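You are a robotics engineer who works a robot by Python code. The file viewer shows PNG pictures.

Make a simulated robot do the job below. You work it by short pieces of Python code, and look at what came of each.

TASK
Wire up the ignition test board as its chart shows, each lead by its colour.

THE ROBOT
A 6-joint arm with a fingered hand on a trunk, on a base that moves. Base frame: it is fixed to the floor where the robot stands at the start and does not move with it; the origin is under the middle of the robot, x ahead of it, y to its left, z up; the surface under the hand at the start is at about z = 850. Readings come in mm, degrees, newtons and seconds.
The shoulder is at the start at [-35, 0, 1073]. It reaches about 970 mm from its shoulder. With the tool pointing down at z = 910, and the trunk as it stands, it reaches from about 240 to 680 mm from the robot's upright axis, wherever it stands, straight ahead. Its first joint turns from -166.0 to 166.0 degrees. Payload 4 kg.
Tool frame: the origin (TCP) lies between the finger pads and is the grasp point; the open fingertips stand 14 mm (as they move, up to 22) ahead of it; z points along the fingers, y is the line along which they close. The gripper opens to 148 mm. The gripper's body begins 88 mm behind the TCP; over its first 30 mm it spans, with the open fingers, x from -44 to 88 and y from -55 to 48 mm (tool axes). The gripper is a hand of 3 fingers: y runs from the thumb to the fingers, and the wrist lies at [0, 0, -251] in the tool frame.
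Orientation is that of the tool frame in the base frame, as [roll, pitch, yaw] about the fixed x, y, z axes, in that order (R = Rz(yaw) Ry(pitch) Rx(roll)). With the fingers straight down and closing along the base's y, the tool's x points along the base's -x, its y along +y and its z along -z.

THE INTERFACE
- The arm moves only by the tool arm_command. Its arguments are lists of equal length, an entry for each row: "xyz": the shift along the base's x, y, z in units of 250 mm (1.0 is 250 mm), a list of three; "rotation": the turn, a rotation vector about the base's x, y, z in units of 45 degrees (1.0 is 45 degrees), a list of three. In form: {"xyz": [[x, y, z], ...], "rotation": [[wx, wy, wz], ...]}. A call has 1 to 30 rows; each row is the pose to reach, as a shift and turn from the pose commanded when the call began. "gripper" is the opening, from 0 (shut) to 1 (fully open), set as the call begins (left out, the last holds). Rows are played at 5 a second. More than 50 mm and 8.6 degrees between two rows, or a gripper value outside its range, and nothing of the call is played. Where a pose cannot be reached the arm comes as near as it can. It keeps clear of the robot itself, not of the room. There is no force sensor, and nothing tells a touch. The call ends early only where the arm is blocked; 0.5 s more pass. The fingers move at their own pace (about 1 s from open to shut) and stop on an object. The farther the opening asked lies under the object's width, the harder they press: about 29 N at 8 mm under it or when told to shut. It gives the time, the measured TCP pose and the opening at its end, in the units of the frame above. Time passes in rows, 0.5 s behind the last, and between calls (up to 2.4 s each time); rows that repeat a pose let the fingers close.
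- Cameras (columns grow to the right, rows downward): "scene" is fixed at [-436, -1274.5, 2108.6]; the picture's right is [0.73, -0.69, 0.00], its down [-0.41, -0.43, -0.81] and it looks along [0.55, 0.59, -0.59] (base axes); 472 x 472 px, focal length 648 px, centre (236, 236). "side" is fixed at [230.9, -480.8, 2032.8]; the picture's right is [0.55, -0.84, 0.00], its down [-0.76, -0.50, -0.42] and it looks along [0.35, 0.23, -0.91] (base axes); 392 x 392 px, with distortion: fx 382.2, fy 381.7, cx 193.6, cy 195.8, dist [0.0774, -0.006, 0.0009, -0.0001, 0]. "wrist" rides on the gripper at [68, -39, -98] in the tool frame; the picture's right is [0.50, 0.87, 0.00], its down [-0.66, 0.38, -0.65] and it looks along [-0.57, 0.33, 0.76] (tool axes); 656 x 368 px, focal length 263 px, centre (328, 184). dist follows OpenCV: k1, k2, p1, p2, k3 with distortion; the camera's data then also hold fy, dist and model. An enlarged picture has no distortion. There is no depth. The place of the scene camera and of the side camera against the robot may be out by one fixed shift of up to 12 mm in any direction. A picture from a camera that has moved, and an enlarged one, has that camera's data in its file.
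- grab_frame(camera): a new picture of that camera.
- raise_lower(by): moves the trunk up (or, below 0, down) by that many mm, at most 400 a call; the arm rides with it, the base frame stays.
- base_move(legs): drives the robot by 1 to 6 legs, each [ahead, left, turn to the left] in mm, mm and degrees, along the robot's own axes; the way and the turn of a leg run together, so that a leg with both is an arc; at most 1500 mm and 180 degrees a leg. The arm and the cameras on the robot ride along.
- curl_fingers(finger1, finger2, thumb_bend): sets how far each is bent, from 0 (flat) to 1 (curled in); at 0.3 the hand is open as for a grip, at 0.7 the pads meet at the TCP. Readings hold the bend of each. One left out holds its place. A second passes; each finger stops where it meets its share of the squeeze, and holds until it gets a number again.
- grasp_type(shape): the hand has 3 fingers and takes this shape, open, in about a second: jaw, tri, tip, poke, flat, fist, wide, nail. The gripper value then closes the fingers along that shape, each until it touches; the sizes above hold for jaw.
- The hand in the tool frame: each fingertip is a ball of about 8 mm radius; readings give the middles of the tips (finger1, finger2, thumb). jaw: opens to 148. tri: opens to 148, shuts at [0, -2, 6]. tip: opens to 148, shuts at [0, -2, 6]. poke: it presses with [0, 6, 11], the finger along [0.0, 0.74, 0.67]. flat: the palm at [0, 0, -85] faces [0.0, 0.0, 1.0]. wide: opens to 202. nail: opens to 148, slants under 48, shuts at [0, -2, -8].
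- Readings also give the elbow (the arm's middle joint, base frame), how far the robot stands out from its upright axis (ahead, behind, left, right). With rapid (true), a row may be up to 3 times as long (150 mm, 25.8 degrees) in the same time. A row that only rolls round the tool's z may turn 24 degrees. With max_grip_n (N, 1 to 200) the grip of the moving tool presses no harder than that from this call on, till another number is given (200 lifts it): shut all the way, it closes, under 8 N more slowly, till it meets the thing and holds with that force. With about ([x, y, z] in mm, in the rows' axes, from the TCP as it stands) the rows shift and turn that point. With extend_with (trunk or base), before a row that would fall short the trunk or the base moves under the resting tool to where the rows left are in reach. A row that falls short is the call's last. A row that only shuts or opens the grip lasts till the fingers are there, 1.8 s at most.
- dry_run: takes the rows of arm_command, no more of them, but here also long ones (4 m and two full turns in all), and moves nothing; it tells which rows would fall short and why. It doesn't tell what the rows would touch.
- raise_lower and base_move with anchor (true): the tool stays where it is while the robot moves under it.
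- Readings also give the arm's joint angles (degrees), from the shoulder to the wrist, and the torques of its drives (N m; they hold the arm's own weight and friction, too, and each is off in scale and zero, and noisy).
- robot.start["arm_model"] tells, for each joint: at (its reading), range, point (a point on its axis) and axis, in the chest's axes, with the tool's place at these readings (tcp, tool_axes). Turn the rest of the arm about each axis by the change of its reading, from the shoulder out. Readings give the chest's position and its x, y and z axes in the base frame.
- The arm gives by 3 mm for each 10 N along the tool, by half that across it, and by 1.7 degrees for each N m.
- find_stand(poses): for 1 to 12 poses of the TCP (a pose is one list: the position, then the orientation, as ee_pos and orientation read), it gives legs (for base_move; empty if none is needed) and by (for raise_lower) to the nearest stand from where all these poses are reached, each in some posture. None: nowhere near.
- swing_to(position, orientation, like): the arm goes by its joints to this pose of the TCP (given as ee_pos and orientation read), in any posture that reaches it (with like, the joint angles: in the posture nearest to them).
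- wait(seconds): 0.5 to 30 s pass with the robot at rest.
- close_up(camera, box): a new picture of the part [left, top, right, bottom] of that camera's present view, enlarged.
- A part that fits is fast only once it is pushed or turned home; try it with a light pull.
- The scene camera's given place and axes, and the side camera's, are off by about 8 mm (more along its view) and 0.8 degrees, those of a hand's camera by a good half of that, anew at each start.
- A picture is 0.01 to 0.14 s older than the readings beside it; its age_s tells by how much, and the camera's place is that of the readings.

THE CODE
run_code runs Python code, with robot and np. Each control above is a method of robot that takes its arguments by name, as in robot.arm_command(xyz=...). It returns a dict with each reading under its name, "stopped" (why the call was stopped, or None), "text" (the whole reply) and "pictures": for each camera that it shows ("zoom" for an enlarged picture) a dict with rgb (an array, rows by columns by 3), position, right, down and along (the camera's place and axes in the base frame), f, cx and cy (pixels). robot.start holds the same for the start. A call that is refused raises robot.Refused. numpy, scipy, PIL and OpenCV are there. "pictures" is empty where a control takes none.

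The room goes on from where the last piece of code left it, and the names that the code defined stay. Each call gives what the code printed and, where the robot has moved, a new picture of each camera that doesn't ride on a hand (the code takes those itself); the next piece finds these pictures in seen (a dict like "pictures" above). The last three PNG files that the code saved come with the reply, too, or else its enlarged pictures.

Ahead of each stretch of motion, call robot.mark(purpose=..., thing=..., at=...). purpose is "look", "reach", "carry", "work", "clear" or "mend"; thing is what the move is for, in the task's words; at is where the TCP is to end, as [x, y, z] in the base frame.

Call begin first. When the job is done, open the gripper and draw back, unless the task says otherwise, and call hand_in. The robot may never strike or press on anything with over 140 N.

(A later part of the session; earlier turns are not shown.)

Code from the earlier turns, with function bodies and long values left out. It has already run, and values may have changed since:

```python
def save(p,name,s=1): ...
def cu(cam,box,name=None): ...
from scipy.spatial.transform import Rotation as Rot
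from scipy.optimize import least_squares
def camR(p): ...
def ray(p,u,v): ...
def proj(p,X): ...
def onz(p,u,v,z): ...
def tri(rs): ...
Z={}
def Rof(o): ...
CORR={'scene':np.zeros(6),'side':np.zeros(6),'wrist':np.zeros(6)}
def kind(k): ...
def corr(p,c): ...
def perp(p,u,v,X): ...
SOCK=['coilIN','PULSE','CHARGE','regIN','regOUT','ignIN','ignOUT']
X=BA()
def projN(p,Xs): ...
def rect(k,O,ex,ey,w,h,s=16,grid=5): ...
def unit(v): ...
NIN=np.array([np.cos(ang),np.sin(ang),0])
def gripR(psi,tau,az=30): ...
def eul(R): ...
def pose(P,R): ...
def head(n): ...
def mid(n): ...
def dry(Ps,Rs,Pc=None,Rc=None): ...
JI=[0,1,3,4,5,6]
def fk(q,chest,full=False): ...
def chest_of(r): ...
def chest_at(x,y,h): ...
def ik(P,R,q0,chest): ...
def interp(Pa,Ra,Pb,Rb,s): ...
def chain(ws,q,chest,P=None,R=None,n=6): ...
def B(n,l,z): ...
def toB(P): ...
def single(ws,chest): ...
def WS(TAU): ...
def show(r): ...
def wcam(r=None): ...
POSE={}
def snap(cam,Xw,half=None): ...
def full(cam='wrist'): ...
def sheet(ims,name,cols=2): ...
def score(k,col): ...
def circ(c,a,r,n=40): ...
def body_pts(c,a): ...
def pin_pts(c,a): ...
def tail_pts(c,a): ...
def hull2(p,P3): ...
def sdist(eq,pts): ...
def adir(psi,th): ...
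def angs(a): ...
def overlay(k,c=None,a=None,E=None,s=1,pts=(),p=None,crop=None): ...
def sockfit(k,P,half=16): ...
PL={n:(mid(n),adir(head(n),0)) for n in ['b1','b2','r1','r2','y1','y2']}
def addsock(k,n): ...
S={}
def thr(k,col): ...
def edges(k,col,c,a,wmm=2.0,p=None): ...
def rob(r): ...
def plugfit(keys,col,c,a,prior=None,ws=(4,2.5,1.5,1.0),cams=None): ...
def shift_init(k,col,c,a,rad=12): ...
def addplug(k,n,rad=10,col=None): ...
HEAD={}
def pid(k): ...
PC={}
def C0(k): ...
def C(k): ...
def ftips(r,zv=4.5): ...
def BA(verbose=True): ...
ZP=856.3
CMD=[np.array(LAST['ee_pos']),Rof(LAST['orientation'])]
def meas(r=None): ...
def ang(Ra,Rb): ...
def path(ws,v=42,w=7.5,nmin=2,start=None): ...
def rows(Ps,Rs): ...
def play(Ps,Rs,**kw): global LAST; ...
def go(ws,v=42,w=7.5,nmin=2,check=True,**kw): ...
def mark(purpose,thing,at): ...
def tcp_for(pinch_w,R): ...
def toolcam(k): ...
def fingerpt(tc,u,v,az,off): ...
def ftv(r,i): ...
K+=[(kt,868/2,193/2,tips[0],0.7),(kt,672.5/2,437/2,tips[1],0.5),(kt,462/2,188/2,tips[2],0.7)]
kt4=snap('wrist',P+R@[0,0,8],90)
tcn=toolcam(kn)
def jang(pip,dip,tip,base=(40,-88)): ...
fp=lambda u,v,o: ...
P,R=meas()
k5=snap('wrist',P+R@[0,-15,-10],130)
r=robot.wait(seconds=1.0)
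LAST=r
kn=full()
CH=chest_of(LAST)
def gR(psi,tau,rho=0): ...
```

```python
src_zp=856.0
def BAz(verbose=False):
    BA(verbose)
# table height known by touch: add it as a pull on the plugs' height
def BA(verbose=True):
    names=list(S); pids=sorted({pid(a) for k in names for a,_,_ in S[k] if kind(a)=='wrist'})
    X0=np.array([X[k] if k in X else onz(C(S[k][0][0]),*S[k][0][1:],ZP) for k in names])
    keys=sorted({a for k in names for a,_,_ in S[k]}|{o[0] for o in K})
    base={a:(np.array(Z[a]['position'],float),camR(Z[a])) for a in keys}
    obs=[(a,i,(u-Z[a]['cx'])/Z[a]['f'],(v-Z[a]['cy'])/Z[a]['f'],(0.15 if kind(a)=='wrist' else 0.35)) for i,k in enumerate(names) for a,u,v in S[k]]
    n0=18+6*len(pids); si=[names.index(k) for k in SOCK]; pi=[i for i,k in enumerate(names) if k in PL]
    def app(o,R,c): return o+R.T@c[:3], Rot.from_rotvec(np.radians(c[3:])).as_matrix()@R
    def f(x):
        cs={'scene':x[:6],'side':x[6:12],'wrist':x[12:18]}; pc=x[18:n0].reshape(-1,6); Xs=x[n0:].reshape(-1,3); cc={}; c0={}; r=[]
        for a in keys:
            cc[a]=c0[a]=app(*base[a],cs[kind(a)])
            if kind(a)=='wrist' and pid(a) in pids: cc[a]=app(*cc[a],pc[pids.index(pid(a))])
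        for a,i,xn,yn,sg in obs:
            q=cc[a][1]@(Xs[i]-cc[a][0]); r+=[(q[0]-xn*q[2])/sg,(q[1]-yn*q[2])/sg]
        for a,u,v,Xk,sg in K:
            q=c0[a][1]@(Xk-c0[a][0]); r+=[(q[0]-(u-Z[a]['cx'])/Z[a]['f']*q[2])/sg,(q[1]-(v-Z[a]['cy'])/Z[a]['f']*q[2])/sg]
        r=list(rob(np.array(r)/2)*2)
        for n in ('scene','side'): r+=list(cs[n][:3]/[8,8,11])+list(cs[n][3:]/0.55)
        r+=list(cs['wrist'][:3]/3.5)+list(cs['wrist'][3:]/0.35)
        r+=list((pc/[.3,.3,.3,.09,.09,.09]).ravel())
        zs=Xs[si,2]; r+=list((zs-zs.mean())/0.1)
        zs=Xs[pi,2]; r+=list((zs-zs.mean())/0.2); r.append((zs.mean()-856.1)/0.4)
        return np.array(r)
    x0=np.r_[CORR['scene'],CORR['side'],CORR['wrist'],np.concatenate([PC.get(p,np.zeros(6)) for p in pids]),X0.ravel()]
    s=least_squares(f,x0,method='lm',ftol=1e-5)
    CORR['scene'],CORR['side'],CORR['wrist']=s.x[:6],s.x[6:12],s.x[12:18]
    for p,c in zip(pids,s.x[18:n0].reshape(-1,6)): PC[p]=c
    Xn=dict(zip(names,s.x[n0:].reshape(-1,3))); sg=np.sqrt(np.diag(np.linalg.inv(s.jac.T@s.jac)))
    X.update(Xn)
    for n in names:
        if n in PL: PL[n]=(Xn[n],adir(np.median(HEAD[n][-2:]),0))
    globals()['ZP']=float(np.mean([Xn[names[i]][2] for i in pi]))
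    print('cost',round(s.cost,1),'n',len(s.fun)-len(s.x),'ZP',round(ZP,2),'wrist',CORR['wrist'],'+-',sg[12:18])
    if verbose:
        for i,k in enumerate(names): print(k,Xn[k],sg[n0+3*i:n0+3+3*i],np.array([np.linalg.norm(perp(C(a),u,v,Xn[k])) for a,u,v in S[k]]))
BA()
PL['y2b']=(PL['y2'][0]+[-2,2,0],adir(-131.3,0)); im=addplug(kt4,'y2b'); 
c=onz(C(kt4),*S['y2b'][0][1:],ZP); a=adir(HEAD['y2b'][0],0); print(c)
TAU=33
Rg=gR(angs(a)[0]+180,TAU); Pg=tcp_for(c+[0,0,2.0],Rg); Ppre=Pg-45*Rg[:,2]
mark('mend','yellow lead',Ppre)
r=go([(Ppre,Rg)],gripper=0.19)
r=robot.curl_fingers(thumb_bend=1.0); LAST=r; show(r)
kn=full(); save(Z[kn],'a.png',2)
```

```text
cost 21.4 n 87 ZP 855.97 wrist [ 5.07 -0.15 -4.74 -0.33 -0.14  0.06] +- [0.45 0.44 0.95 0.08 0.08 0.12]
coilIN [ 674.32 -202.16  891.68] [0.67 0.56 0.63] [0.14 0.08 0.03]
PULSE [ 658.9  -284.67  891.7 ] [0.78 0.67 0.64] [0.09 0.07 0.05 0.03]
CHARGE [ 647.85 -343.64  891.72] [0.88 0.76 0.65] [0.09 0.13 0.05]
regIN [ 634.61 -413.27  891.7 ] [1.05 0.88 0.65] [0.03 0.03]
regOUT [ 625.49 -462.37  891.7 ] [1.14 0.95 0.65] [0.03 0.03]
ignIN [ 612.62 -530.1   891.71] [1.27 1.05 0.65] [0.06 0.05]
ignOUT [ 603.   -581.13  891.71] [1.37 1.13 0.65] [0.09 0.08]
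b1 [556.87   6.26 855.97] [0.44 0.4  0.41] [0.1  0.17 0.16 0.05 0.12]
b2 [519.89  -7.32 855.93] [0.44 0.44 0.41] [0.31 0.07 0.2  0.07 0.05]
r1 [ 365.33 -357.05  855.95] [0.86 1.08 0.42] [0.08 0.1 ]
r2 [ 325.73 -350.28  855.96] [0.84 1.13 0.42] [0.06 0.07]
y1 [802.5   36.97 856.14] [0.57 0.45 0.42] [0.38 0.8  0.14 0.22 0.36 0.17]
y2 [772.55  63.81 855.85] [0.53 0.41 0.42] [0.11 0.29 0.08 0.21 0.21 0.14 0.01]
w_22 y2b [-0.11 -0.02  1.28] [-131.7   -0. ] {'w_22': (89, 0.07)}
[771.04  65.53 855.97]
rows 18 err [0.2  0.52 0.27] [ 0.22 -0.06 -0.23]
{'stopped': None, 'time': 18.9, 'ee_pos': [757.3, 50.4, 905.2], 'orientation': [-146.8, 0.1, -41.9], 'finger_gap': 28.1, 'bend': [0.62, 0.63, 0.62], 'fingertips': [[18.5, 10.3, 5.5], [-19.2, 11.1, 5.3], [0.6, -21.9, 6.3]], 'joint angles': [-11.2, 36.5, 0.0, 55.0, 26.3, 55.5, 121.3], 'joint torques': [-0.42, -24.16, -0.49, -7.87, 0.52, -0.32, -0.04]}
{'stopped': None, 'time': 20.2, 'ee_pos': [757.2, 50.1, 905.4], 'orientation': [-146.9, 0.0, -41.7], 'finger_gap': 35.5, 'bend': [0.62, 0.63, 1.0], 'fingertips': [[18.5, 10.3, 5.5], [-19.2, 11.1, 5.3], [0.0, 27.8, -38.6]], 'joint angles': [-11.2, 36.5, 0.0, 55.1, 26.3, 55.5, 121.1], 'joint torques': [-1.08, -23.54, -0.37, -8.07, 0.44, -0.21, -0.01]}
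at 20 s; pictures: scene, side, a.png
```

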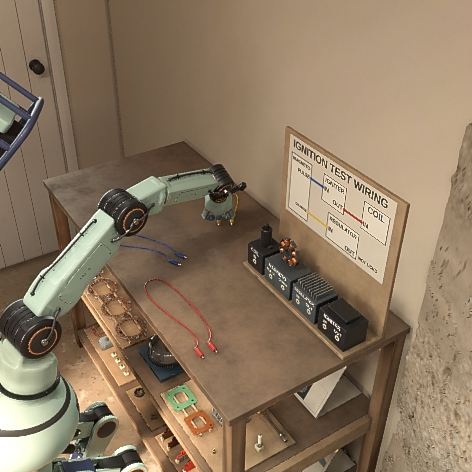

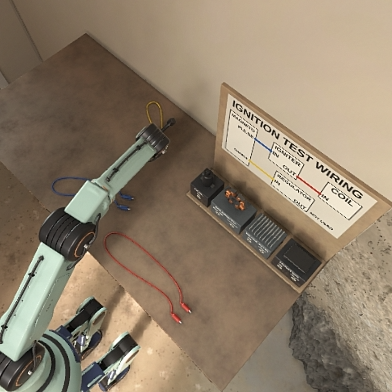

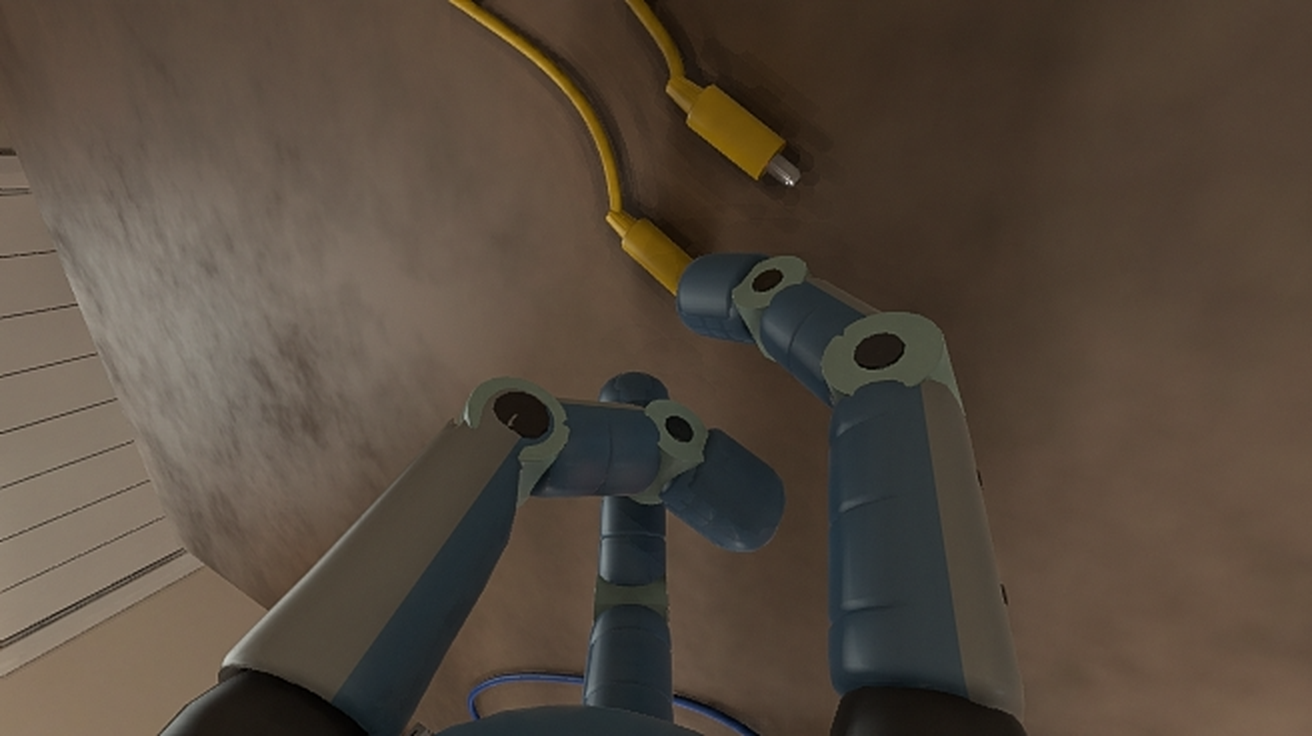

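```python
PL['y2b']=(c,a); X['y2b']=c
k1_=snap('wrist',PL['y1'][0],70); k2_=snap('wrist',c,70)
i1=addplug(k1_,'y1'); i2=addplug(k2_,'y2b'); BA(False); print(PL['y2b'],PL['y1'][0])
PINCH=np.array([0,8.6,5.6]); ZT=858.3
def descend(c,psi,tau,s=0.0):
    Rg=gR(psi,tau); pw=np.array([c[0],c[1],ZT])+s*adir(psi,0); Pg=tcp_for(pw,Rg)
    P,R=meas(); dP=(P+R@PINCH)-(CMD[0]+CMD[1]@PINCH)
    r=go([(Pg-dP*0.5,Rg)],v=14,nmin=5)
    P,R=meas(); print('tips',[P+R@t for t in np.array(LAST['fingertips'][:2])],'pinch err',P+R@PINCH-pw)
def pinch():
    global LAST
    r=robot.curl_fingers(finger1=0.7,finger2=0.7); LAST=r; show(r)
    P,R=meas(); print('tips',[P+R@t for t in np.array(LAST['fingertips'][:2])],'err',P-CMD[0])
c,a=PL['y2b']
mark('reach','yellow lead',tcp_for(c,Rg))
descend(c,angs(a)[0]+180,TAU)
pinch()
P,R=meas(); k5=snap('wrist',P+R@[0,0,10],100); c2,a2,info=plugfit([k5],'y',c,a); print(c2,angs(a2),info)
overlay(k5,c2,a2,plugfit.E[k5][0],s=2,pts=[P+R@t for t in np.array(LAST['fingertips'])]).save('a.png')
```

```text
w_32 y1 [3.33 0.31 0.66] [-130.5   -0. ] {'w_32': (85, 0.13)}
w_33 y2b [2.49 1.16 0.  ] [-132.3   -0. ] {'w_33': (63, 0.06)}
cost 29.2 n 91 ZP 855.75 wrist [ 6.19 -0.2  -3.21 -0.24  0.    0.01] +- [0.35 0.39 0.84 0.08 0.07 0.12]
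(array([772.31,  65.6 , 855.8 ]), array([-0.67, -0.74,  0.  ])) [804.27  36.72 855.87]
rows 6 err [ 0.56 -1.87  3.05] [ 0.01 -0.14 -0.21]
{'stopped': None, 'time': 21.7, 'ee_pos': [775.6, 66.7, 870.5], 'orientation': [-146.9, -0.1, -42.2], 'finger_gap': 36.2, 'bend': [0.63, 0.63, 0.99], 'fingertips': [[18.6, 10.6, 5.5], [-18.3, 10.0, 5.9], [0.0, 27.8, -38.6]], 'joint angles': [-12.8, 42.1, 0.0, 50.4, 25.4, 53.8, 122.8], 'joint torques': [-1.94, -22.41, -0.37, -6.25, 0.24, -0.23, 0.01]}
tips [array([785.45,  49.84, 860.14]), array([758.59,  75.16, 860.06])] pinch err [ 0.52 -1.98  2.81]
{'stopped': None, 'time': 23.0, 'ee_pos': [776.4, 67.2, 869.5], 'orientation': [-146.7, -0.1, -42.3], 'finger_gap': 40.1, 'bend': [0.64, 0.64, 1.0], 'fingertips': [[15.1, 6.2, 8.7], [-14.3, 5.9, 8.4], [-0.5, 28.1, -39.0]], 'joint angles': [-12.7, 42.0, 0.0, 50.4, 25.6, 53.8, 122.8], 'joint torques': [-1.13, -20.53, -0.43, -5.33, -0.06, 0.2, 0.0]}
tips [array([787.31,  56.73, 858.85]), array([765.62,  76.58, 859.22])] err [ 1.36 -1.37  2.05]
[772.93  66.49 855.72] (np.float64(-134.7068513626086), np.float64(-2.618835401148531)) {'w_34': (65, 0.02)}
at 23 s; pictures: scene, side, a.png
```

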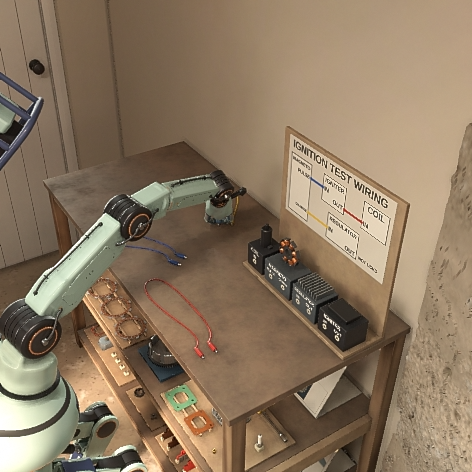

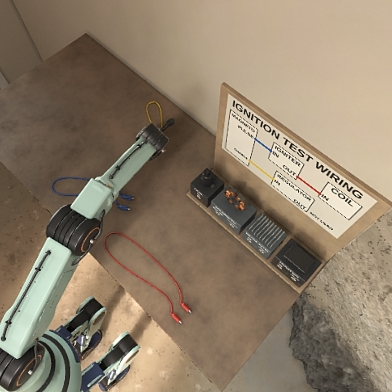

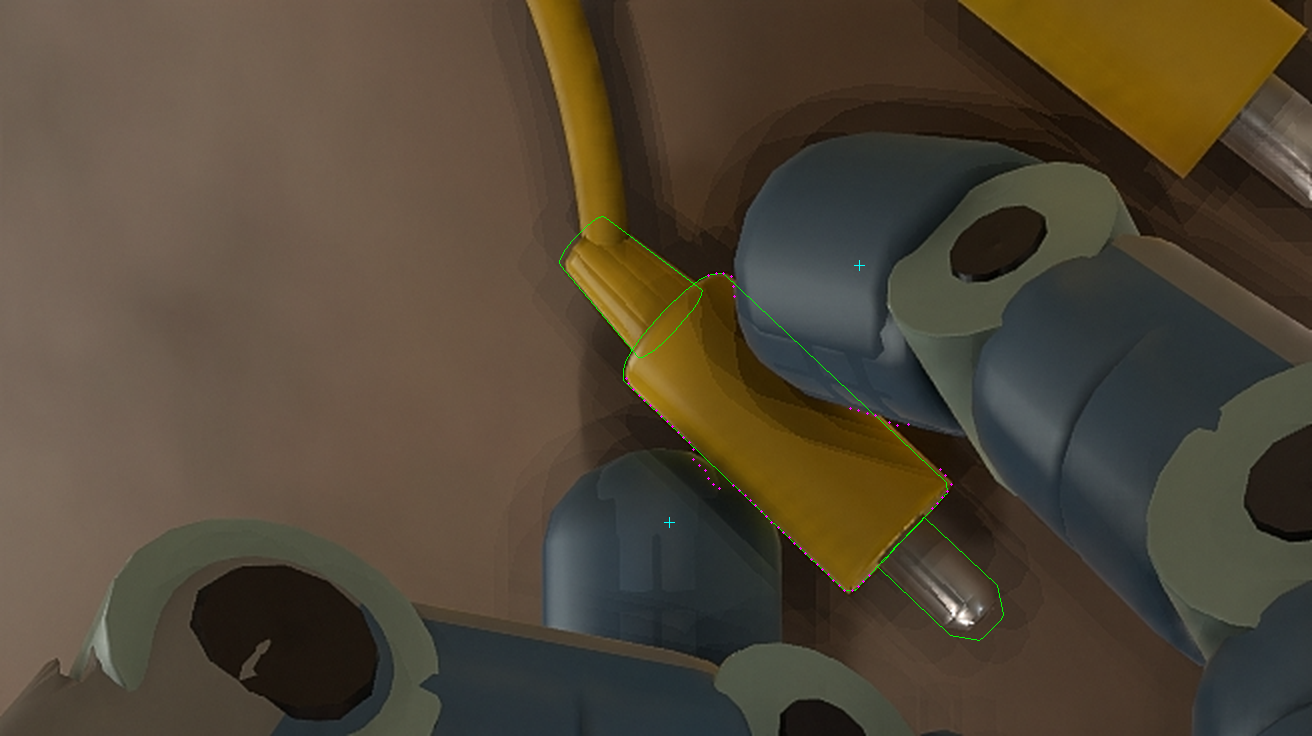

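```python
S['y1']=[o for o in S['y1'] if o[0]!=k1_]; HEAD['y1'].pop(); S['y2b']=[o for o in S['y2b'] if o[0]!=k2_]
del S['y2b']; del PL['y2b']
BA(False)
HOLD=np.array([0.3,6.1,8.5])
def hp(pw,R): return (np.array(pw,float)-R@HOLD,R)
p0=CMD[0]+CMD[1]@HOLD
Rl=gR(75,TAU)
ws=[hp(p0+[-3,-3,30],CMD[1]),hp(B(-90,240,1075),gR(55,TAU)),hp(B(-185,80,1115),gR(66,TAU)),hp(B(-175,-110,1060),gR(73,TAU)),hp(B(-150,-175,900),Rl)]
mark('carry','yellow lead',hp(B(-150,-175,860),Rl)[0])
r=go(ws,v=36)
P,R=meas(); k5=snap('wrist',P+R@[0,0,10],100); kf=full(); kd=snap('side',B(-110,0,856),70)
sheet([k5,kf,kd],'a.png')
```

```text
cost 21.4 n 87 ZP 855.97 wrist [ 5.07 -0.15 -4.74 -0.33 -0.14  0.06] +- [0.45 0.44 0.95 0.08 0.08 0.12]
rows 29 err [-0.3  -0.15 -0.95] [ 0.01  0.41 -0.5 ]
{'stopped': None, 'time': 29.2, 'ee_pos': [478.8, -428.7, 909.5], 'orientation': [-147.1, 0.4, -15.5], 'finger_gap': 42.3, 'bend': [0.62, 0.61, 1.0], 'fingertips': [[16.3, 7.2, 12.6], [-20.2, 8.6, 10.1], [-0.5, 28.1, -39.0]], 'joint angles': [42.5, 41.6, 0.0, 50.1, 34.3, 100.0, 51.9], 'joint torques': [2.93, -23.43, -0.41, -7.07, 0.42, 0.39, -0.05]}
at 29 s; pictures: scene, side, a.png
```

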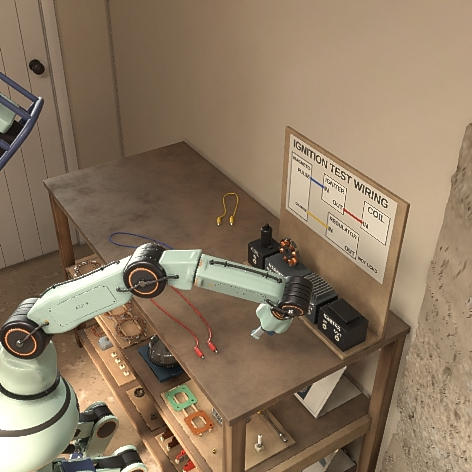

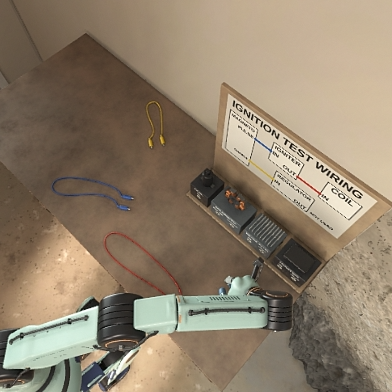

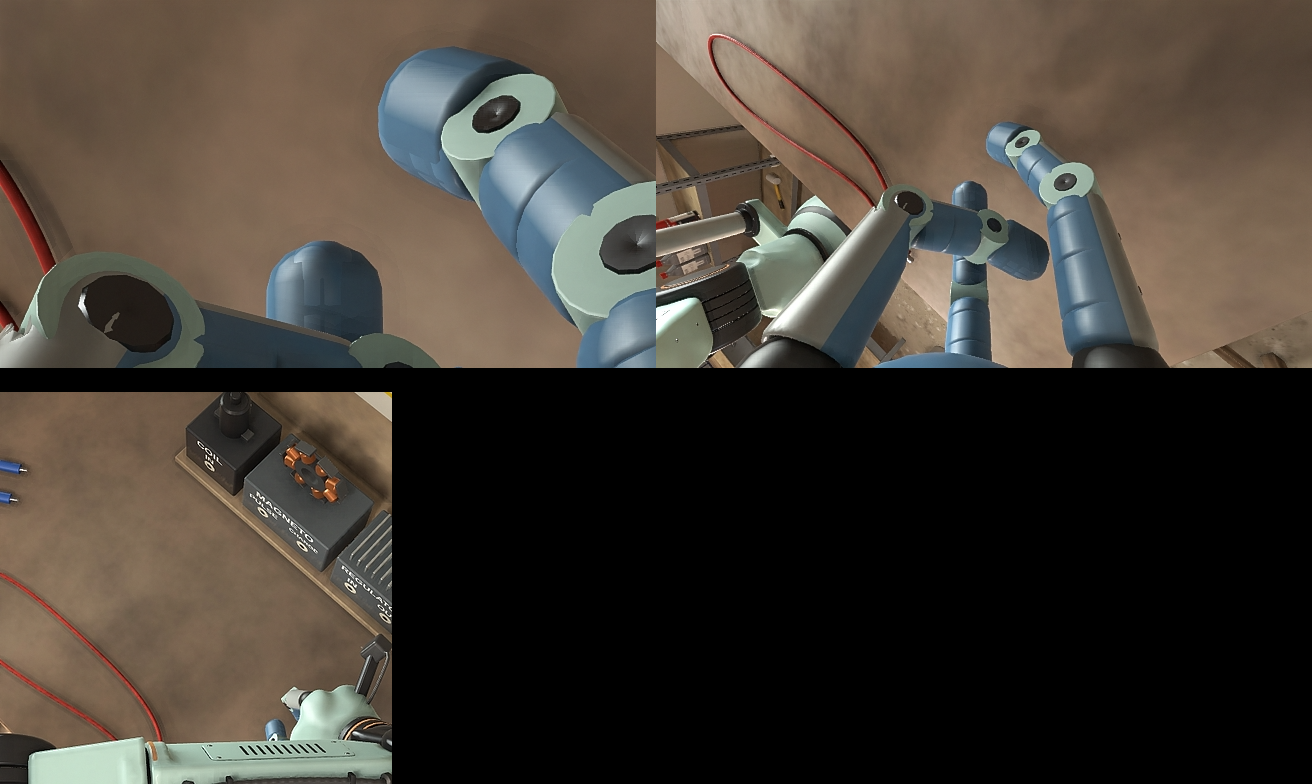

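```python
tcn=toolcam(kf)
print('f1 now',jang(fingerpt(tcn,410,181.5,30,10.5),fingerpt(tcn,366,143,30,9.5),[17.8,12.6]))
print('f1 pre',jang(fingerpt(tcn,879/2,351/2,30,10.5),fingerpt(tcn,767/2,280/2,30,9.5),[21.2,5.5]))
print('f1 DIP at pinch',fingerpt(toolcam('w_34'),998/2,243/2,30,9.5),'now',fingerpt(tcn,366,143,30,9.5),'pre',fingerpt(tcn,767/2,280/2,30,9.5))
print(LAST['text'])
ky1=snap('side',[790,60,856]); ky2=snap('scene',[790,60,856])
o=[]
for k in (ky1,ky2):
    im=overlay(k,*PL['y1'],s=2,pts=[[772.9,66.5,856]]); o.append(im)
sheet(o,'a.png')
```

```text
f1 now (array([-1., 20., 17.]), array([51.5, 35.2, 19.6]), 36)
f1 pre (array([-11.,  32.,  30.]), array([50.1, 34.3, 19.8]), 51)
f1 DIP at pinch [28.28 -7.29] now [29.37 -3.27] pre [36.68 -6.87]
time: 29.2
ee_pos: [478.8, -428.7, 909.5]
orientation: [-147.1, 0.4, -15.5]
finger_gap: 42.3
shape: fingers
bend: [0.62, 0.61, 1.0]
fingertips: [[16.3, 7.2, 12.6], [-20.2, 8.6, 10.1], [-0.5, 28.1, -39.0]]
joint angles: [42.5, 41.6, 0.0, 50.1, 34.3, 100.0, 51.9]
joint torques: [2.93, -23.43, -0.41, -7.07, 0.42, 0.39, -0.05]
elbow: [232.4, -287.0, 1145.2]
joints allow a turn about the tool's z of: [120.0, -220.0]
trunk travel left (down, up): [-95.0, 222.0]
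robot x, y, heading: [42.0, -61.1, -10.2]
stands out: [583.0, 317.0, 362.0, 488.0]
chest position: [-16.4, -52.5, 951.0]
chest axes: [[0.9612, -0.1686, -0.2181], [0.1727, 0.985, 0.0], [0.2149, -0.0377, 0.9759]]
at 29 s; pictures: a.png
```

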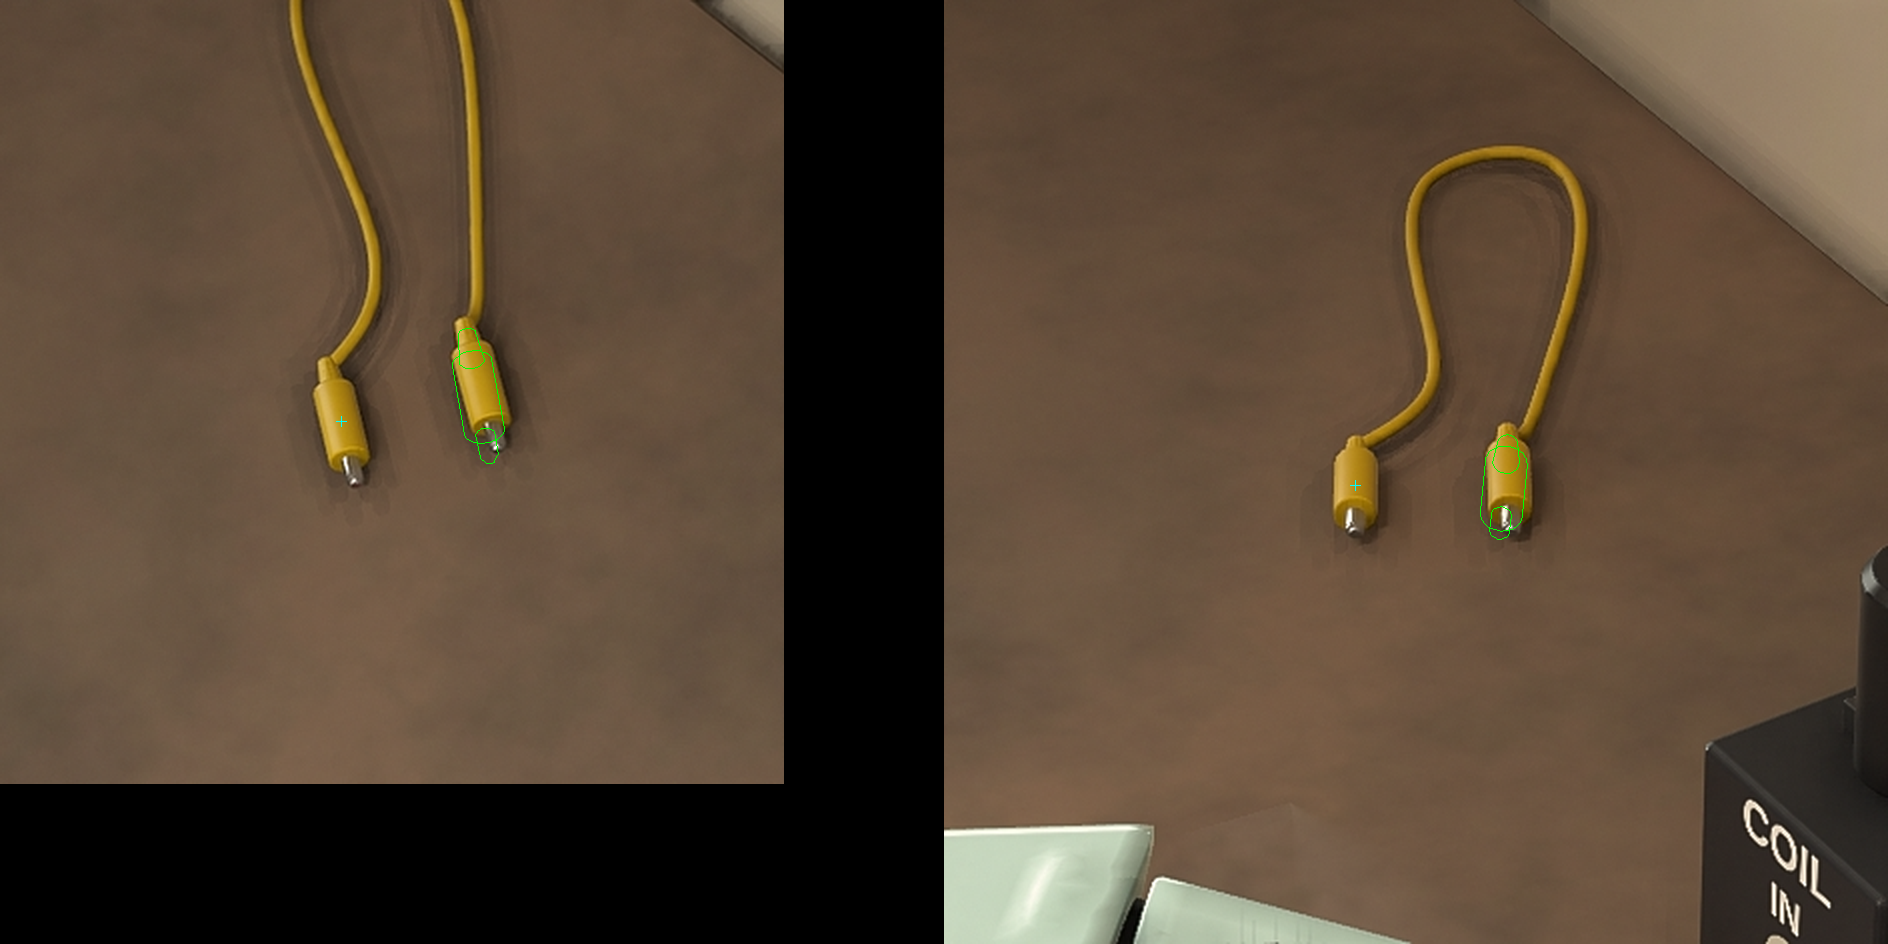

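```python
def locate(keys,col,c,a,rad=10,z=856.0):
    c1=shift_init(keys[0],col,np.array(c,float),a,rad); p=C(keys[0]); c1=onz(p,*projN(p,c1),z)
    c2,a2,info=plugfit(keys,col,c1,a,prior=lambda x:[(x[2]-z)/0.3,x[4]/0.5],ws=(3,2,1.5,1.0))
    print('plug',c2,np.round(angs(a2),1),info); return c2,a2
c,a=locate([ky1,ky2],'y',[772.9,66.5,856],adir(-132,0)); cy1,ay1=locate([ky1,ky2],'y',*PL['y1'])
TAU=47
Rg=gR(angs(a)[0]+180,TAU); Pg=tcp_for(c+[0,0,3.5],Rg); Ppre=Pg-35*Rg[:,2]+[0,0,5]
mark('mend','yellow lead',Pg)
r=go([(B(-135,120,1000),gR(60,40)),(B(-30,290,960),gR(50,45)),(Ppre,Rg)],gripper=0.17)
kf=full(); k2_=snap('wrist',c,80); c2,a2=locate([k2_],'y',c,a)
sheet([kf,overlay(k2_,c2,a2,plugfit.E[k2_][0])],'a.png')
```

```text
plug [772.01  65.63 855.78] [-133.   -0.] {'sd_38': (92, 0.11), 'sc_39': (85, 0.09)}
plug [805.33  37.62 855.99] [-132.5   -0.3] {'sd_38': (93, 0.14), 'sc_39': (88, 0.15)}
rows 18 err [ 1.14 -1.41 -0.16] [ 0.28  0.15 -0.1 ]
{'stopped': None, 'time': 33.2, 'ee_pos': [756.9, 46.8, 898.1], 'orientation': [-132.9, 0.3, -43.1], 'finger_gap': 25.7, 'bend': [0.63, 0.63, 0.63], 'fingertips': [[18.4, 10.2, 6.4], [-17.9, 10.3, 5.0], [-0.5, -19.5, 6.1]], 'joint angles': [-7.7, 32.3, 0.0, 70.5, 51.6, 43.4, 98.1], 'joint torques': [-0.6, -22.53, -0.36, -7.99, 0.54, 0.01, 0.0]}
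plug [773.52  67.38 856.07] [-133.9   -0. ] {'w_41': (44, 0.12)}
at 33 s; pictures: scene, side, a.png
```

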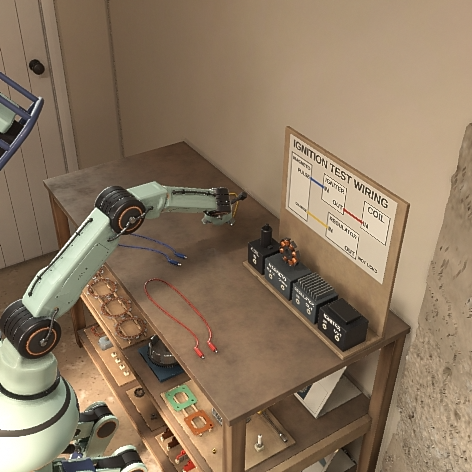

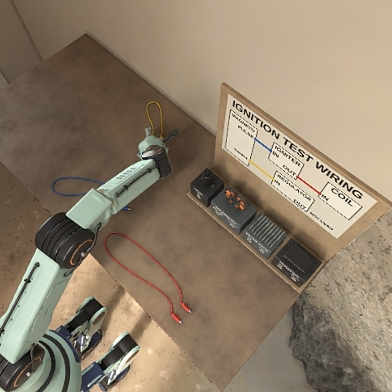

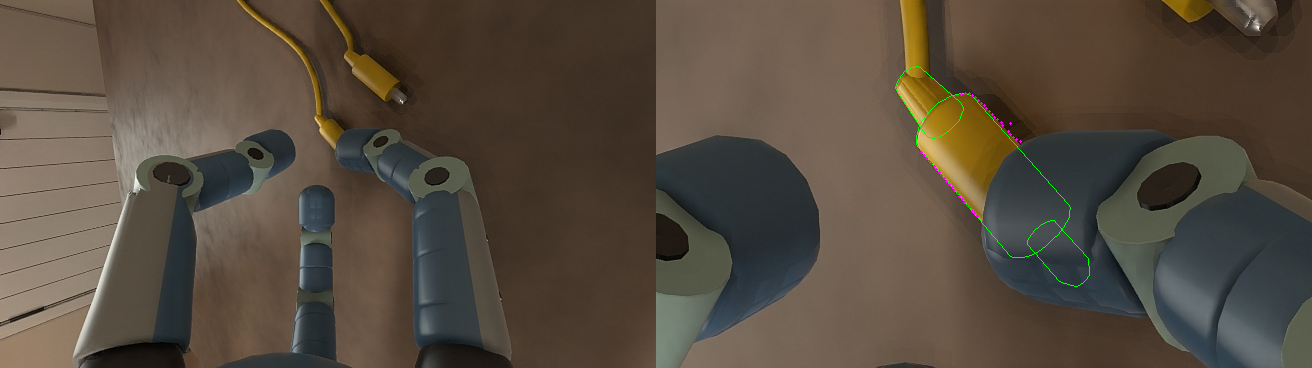

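```python
PL['y2c']=(c,a); PL['y1c']=(cy1,ay1); X['y2c']=c; X['y1c']=cy1
k1_=snap('wrist',cy1,70)
for k in (ky1,ky2,k2_): addplug(k,'y2c')
for k in (ky1,ky2,k1_): addplug(k,'y1c')
BA(False); c,a=PL['y2c']; print(c,angs(a))
def tipsw(): 
    P,R=meas(); return [P+R@t for t in np.array(LAST['fingertips'])]
def descend(c,psi,tau,s=0.0,ztip=860.0,t_open=10.3,**kw):
    Rg=gR(psi,tau); Pg=np.array([c[0],c[1],0])+s*adir(psi,0)-Rg@PINCH; Pg[2]=ztip-(Rg@[0,t_open,5.7])[2]
    P,R=meas(); dP=(P+R@PINCH)-(CMD[0]+CMD[1]@PINCH)
    r=go([(Pg-dP*0.5,Rg)],v=12,nmin=5,**kw)
    P,R=meas(); print('tips',tipsw()[:2],'err',P-Pg)
Rg=gR(angs(a)[0]+180,TAU)
mark('reach','yellow lead',tcp_for(c,Rg))
descend(c,angs(a)[0]+180,TAU,s=-2,ztip=859.8)
P,R=meas(); k4=snap('wrist',P+R@[0,0,10],100); c2,a2=locate([k4],'y',c,a)
overlay(k4,c2,a2,plugfit.E[k4][0],s=2,pts=tipsw()).save('a.png')
```

```text
sd_38 y2c [0.03 0.09 0.03] [-133.2   -0.1] {'sd_38': (92, 0.09)}
sc_39 y2c [-0.04 -0.09 -0.1 ] [-132.8   -0. ] {'sc_39': (83, 0.09)}
w_41 y2c [7.82 5.6  3.57] [-133.3    0. ] {'w_41': (41, 0.06)}
sd_38 y1c [0.52 0.66 0.41] [-132.3   -0.1] {'sd_38': (93, 0.14)}
sc_39 y1c [0.45 0.48 1.06] [-131.8   -0.2] {'sc_39': (87, 0.14)}
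w_42 y1c [0.71 0.11 1.95] [-131.5   -0.1] {'w_42': (74, 0.18)}
cost 47.9 n 95 ZP 855.97 wrist [ 5.17 -0.18 -4.69 -0.32 -0.14  0.05] +- [0.37 0.42 0.83 0.08 0.08 0.12]
[772.12  65.66 855.93] (np.float64(-133.0880873820136), np.float64(0.0))
rows 6 err [ 0.69 -0.07 -0.1 ] [ 0.28  0.15 -0.01]
{'stopped': None, 'time': 34.6, 'ee_pos': [772.1, 66.1, 871.2], 'orientation': [-132.9, 0.3, -43.1], 'finger_gap': 25.7, 'bend': [0.63, 0.63, 0.63], 'fingertips': [[18.4, 10.2, 6.4], [-17.9, 10.3, 5.0], [-0.5, -19.5, 6.1]], 'joint angles': [-9.4, 36.4, 0.0, 67.5, 51.7, 41.5, 98.4], 'joint torques': [-1.05, -23.72, -0.49, -7.63, 0.6, -0.13, -0.03]}
tips [array([783.95,  51.92, 859.28]), array([756.7 ,  75.92, 860.35])] err [ 0.14  0.6  -0.02]
plug [772.1   65.46 856.09] [-133.3   -0. ] {'w_43': (67, 0.04)}
at 35 s; pictures: scene, side, a.png
```

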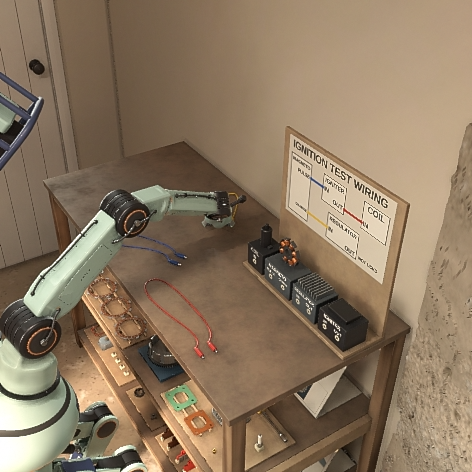

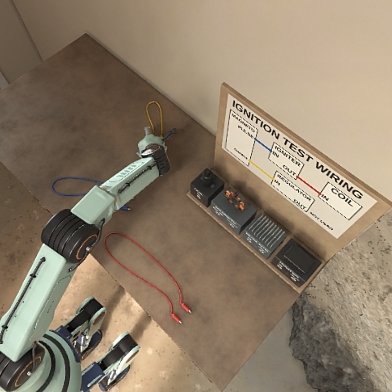

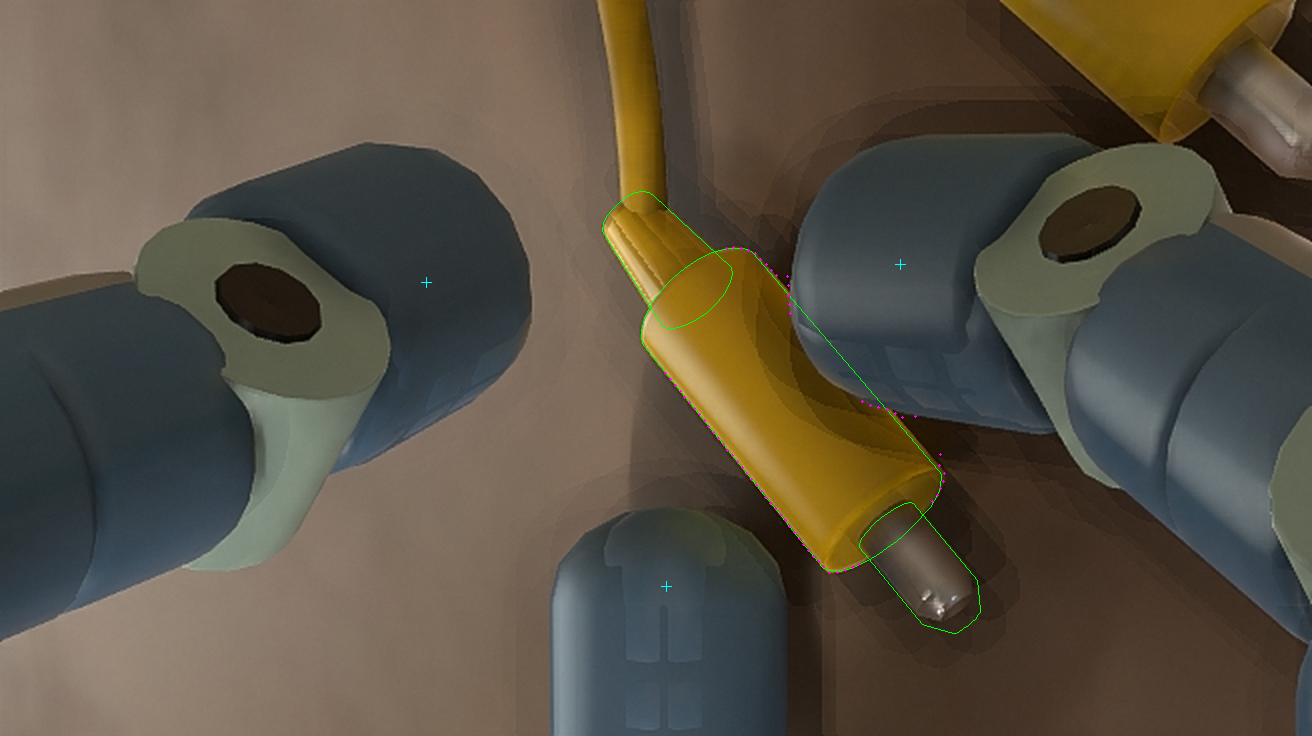

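```python
S['y2c']=[o for o in S['y2c'] if o[0]!=k2_]; addplug(k4,'y2c',rad=3)
def inhand(k,col,c,a,prior=None):
    c2,a2,info=plugfit([k],col,c,a,prior=prior); P,R=meas(POSE[k]); print('plug',c2,np.round(angs(a2),1),info,'in tool',R.T@(c2-P),R.T@a2); return c2,a2
r=play([CMD[0].copy()],[CMD[1]],gripper=0.0,max_grip_n=8); print(tipsw())
P,R=meas(); k5=snap('wrist',P+R@[0,0,10],100); c2,a2=inhand(k5,'y',c,a)
overlay(k5,c2,a2,plugfit.E[k5][0],s=2,pts=tipsw()).save('a.png')
```

```text
w_43 y2c [ 0.03 -0.38  0.38] [-133.2   -0. ] {'w_43': (67, 0.03)}
rows 1 err [ 0.39 -1.27 -0.9 ] [ 0.28  0.15 -0.01]
{'stopped': None, 'time': 36.4, 'ee_pos': [771.8, 64.9, 870.4], 'orientation': [-132.9, 0.3, -43.1], 'finger_gap': 5.4, 'bend': [0.69, 0.69, 0.71], 'fingertips': [[9.8, 3.8, 4.9], [-10.3, 3.8, 5.1], [0.1, -5.3, 4.4]], 'joint angles': [-9.3, 36.4, 0.0, 67.6, 51.8, 41.4, 98.3], 'joint torques': [-1.03, -23.46, -0.5, -7.89, 0.57, -0.05, -0.02]}
[array([779.62,  58.96, 864.23]), array([765.04,  72.8 , 864.2 ]), array([776.54,  69.82, 871.29])]
plug [771.11  72.   849.51] [-139.2    0. ] {'w_44': (36, 0.15)} in tool [-5.24 12.11 17.69] [-0.11  0.68 -0.73]
at 37 s; pictures: scene, side, a.png
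```

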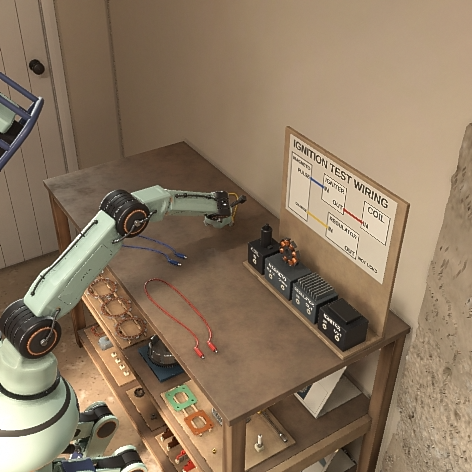

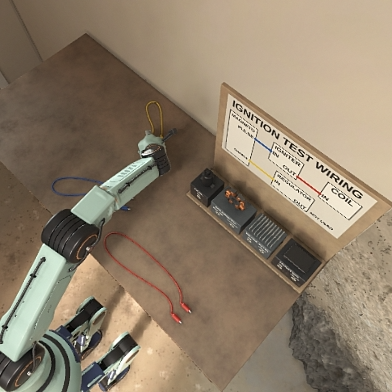

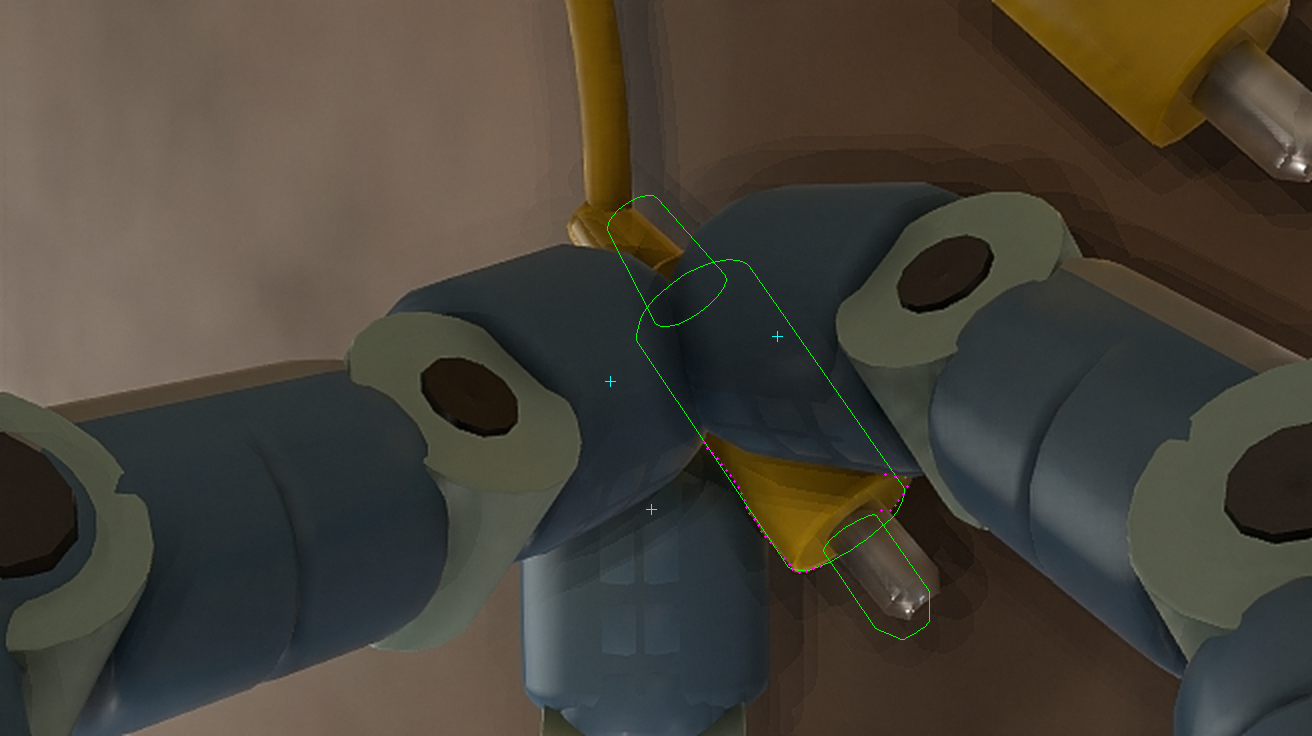

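```python
def gR(psi,tau,rho=0):
    return Rot.from_rotvec(adir(psi,0)*np.radians(-rho)).as_matrix()@gripR(psi,tau,90)
CH=chest_of(LAST); PINCH=np.array([0,7.2,6.5])
for tau in (22,28):
    print(tau); 
    for n,(pw,R_) in dict(y2rev=(c,gR(47,tau)),b1=(PL['b1'][0],gR(-70,tau)),r2=(PL['r2'][0],gR(-100,tau)),coil=(X['coilIN']-20*NIN,gR(-10.6,tau)),ignOUT=(X['ignOUT']-20*NIN,gR(-10.6,tau)),y2=(B(-150,-175,858),gR(-105,tau)),lay=(B(-150,-175,858),gR(75,tau))).items():
        q,e=ik(tcp_for(pw,R_),R_,[10,30,0,80,0,50,0],CH); print('  ',n,np.round(q[JI]),round(e,1))
TAU=28
Rg=gR(47,TAU); Pg=tcp_for(c+[0,0,3.5],Rg); Ppre=Pg-40*Rg[:,2]+[0,0,8]
Rm=Rot.from_rotvec(adir(47+90,0)*np.radians(-38)).as_matrix()@np.eye(3)
def spin(R,deg): return R@Rot.from_euler('z',deg,degrees=True).as_matrix()
Rm1=spin(gripR(47,42,270),-50); Rm2=spin(gripR(47,35,270),-115)
print(ang(spin(gripR(47,TAU,270),-179.9),Rg))
mark('mend','yellow lead',Ppre)
Ps,Rs=[],[]
p_a=CMD[0].copy(); N=22
for i in range(1,N+1):
    u=i/N; s=np.clip((u-0.08)/0.92,0,1); s=s*s*(3-2*s)*0.5+s*0.5; h=min(1,u*4); h=h*h*(3-2*h)
    Ps.append(p_a+(Ppre-p_a)*h); Rs.append(spin(gripR(47,47+(TAU-47)*s,270),-180*s))
print(max(ang(Rs[i],Rs[i+1]) for i in range(N-1)),ang(CMD[1],Rs[0]))
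Ps,Rs=[],[]; N=28
for i in range(1,N+1):
    u=i/N; s=np.clip((u-0.07)/0.93,0,1); s=s*s*(3-2*s)*0.35+s*0.65; h=min(1,u*5); h=h*h*(3-2*h)
    Ps.append(p_a+(Ppre-p_a)*h); Rs.append(spin(gripR(47,47+(TAU-47)*s,270),-180*s))
print(max(ang(Rs[i],Rs[i+1]) for i in range(N-1)))
d=robot.dry_run(**rows(Ps,Rs))['text']; print(d)
if 'every row' in d:
    r=play(Ps,Rs,gripper=0.17)
    r=robot.curl_fingers(thumb_bend=1.0); LAST=r; show(r)
    kf=full(); k2_=snap('wrist',c,80); sheet([kf,overlay(k2_,c,a)],'a.png')
```

```text
22
   y2rev [-15.  48.  37.  13.  67. -46.] 0.0
   b1 [-30.  20.  92. -33.  61. 106.] 0.0
   r2 [ 22.  -1. 123. -25.  40.  87.] 0.0
   coil [ 3. 19. 85.  2. 42. -4.] 0.0
   ignOUT [ 40.  49.  34.  22.  70. -42.] 0.0
   y2 [ 21.  23.  85. -20.  56.  86.] 0.0
   lay [  40.   38.   60.   26.   86. -130.] 0.0
28
   y2rev [-13.  43.  49.  20.  57. -52.] 0.0
   b1 [-32.  21.  93. -40.  63. 113.] 0.0
   r2 [ 18.  -1. 125. -36.  40. 100.] 0.0
   coil [ 3. 16. 91.  3. 32. -5.] 0.0
   ignOUT [ 41.  43.  48.  29.  60. -49.] 0.0
   y2 [ 18.  23.  87. -29.  56.  94.] 0.0
   lay [  41.   42.   56.   30.   91. -131.] 0.0
0.1000000000000099
11.163253102345585 0.0880873820136125
8.160413906258382
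would fall short: row 28 (row 28: joint 6 at its end (1 is at the shoulder); short by 1.0 mm and 117.0 degrees; another posture of the arm reaches the last pose; with extend_with the robot looks for a place from which the rows are in reach)
fingertips at the last pose, as now bent (base frame): [[750.0, 56.0, 902.0], [764.0, 42.0, 902.0], [751.0, 43.0, 899.0]]
at 37 s; pictures: scene, side
```

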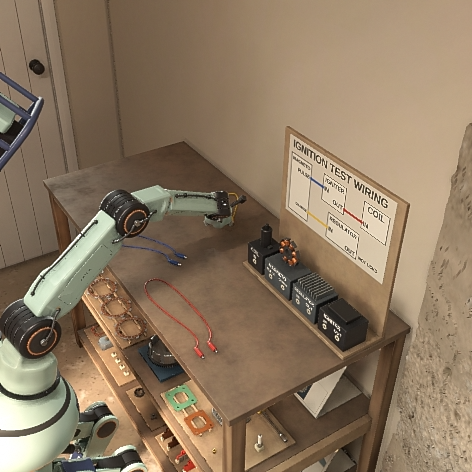

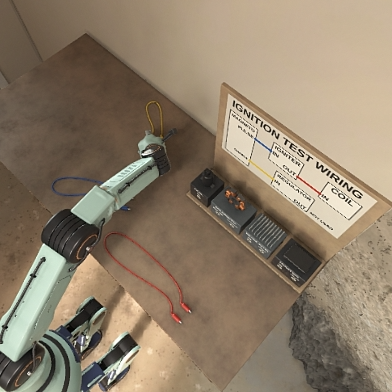

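```python
def rows(Ps,Rs):
    out=[];prev=np.zeros(3)
    for R in Rs:
        rv=Rot.from_matrix(R@CMD[1].T).as_rotvec(); n=np.linalg.norm(rv)
        if n>2.0:
            alt=rv*(1-2*np.pi/n)
            if np.linalg.norm(alt-prev)<np.linalg.norm(rv-prev): rv=alt
        prev=rv; out.append([float(v) for v in np.degrees(rv)/45])
    return dict(xyz=[[float(v) for v in (p-CMD[0])/250] for p in Ps],rotation=out)
Rs=[spin(R_,0.6*(i+1)/len(Rs)) for i,R_ in enumerate(Rs)]
d=robot.dry_run(**rows(Ps,Rs))['text']; print(d)
if 'every row' in d:
    r=play(Ps,Rs,gripper=0.17)
    r=robot.curl_fingers(thumb_bend=1.0); LAST=r; show(r)
    kf=full(); k2_=snap('wrist',c,80); ks=snap('scene',c); sheet([kf,overlay(k2_,c,a),overlay(ks,c,a)],'a.png')
```

```text
every row is in reach
fingertips at the last pose, as now bent (base frame): [[750.0, 56.0, 902.0], [764.0, 42.0, 902.0], [751.0, 43.0, 899.0]]
rows 28 err [ 0.91 -0.05  0.89] [ 0.09 -0.06 -0.27]
{'stopped': None, 'time': 42.6, 'ee_pos': [753.8, 45.0, 906.0], 'orientation': [151.9, -0.3, 136.2], 'finger_gap': 25.4, 'bend': [0.63, 0.63, 0.63], 'fingertips': [[17.7, 10.3, 6.0], [-18.2, 10.2, 6.6], [-0.2, -20.5, 6.4]], 'joint angles': [-12.4, 38.0, 0.0, 50.3, 19.5, 60.4, -51.3], 'joint torques': [-0.64, -24.32, -0.35, -7.52, 0.47, -0.28, 0.01]}
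{'stopped': None, 'time': 43.9, 'ee_pos': [753.8, 44.5, 905.9], 'orientation': [151.9, -0.5, 136.1], 'finger_gap': 10.6, 'bend': [0.63, 0.63, 0.87], 'fingertips': [[17.7, 10.3, 6.0], [-18.2, 10.2, 6.6], [-0.6, 10.1, -12.9]], 'joint angles': [-12.3, 38.0, 0.0, 50.4, 19.6, 60.3, -51.3], 'joint torques': [-1.06, -23.95, -0.45, -7.95, 0.39, -0.18, 0.01]}
at 44 s; pictures: scene, side, a.png
```

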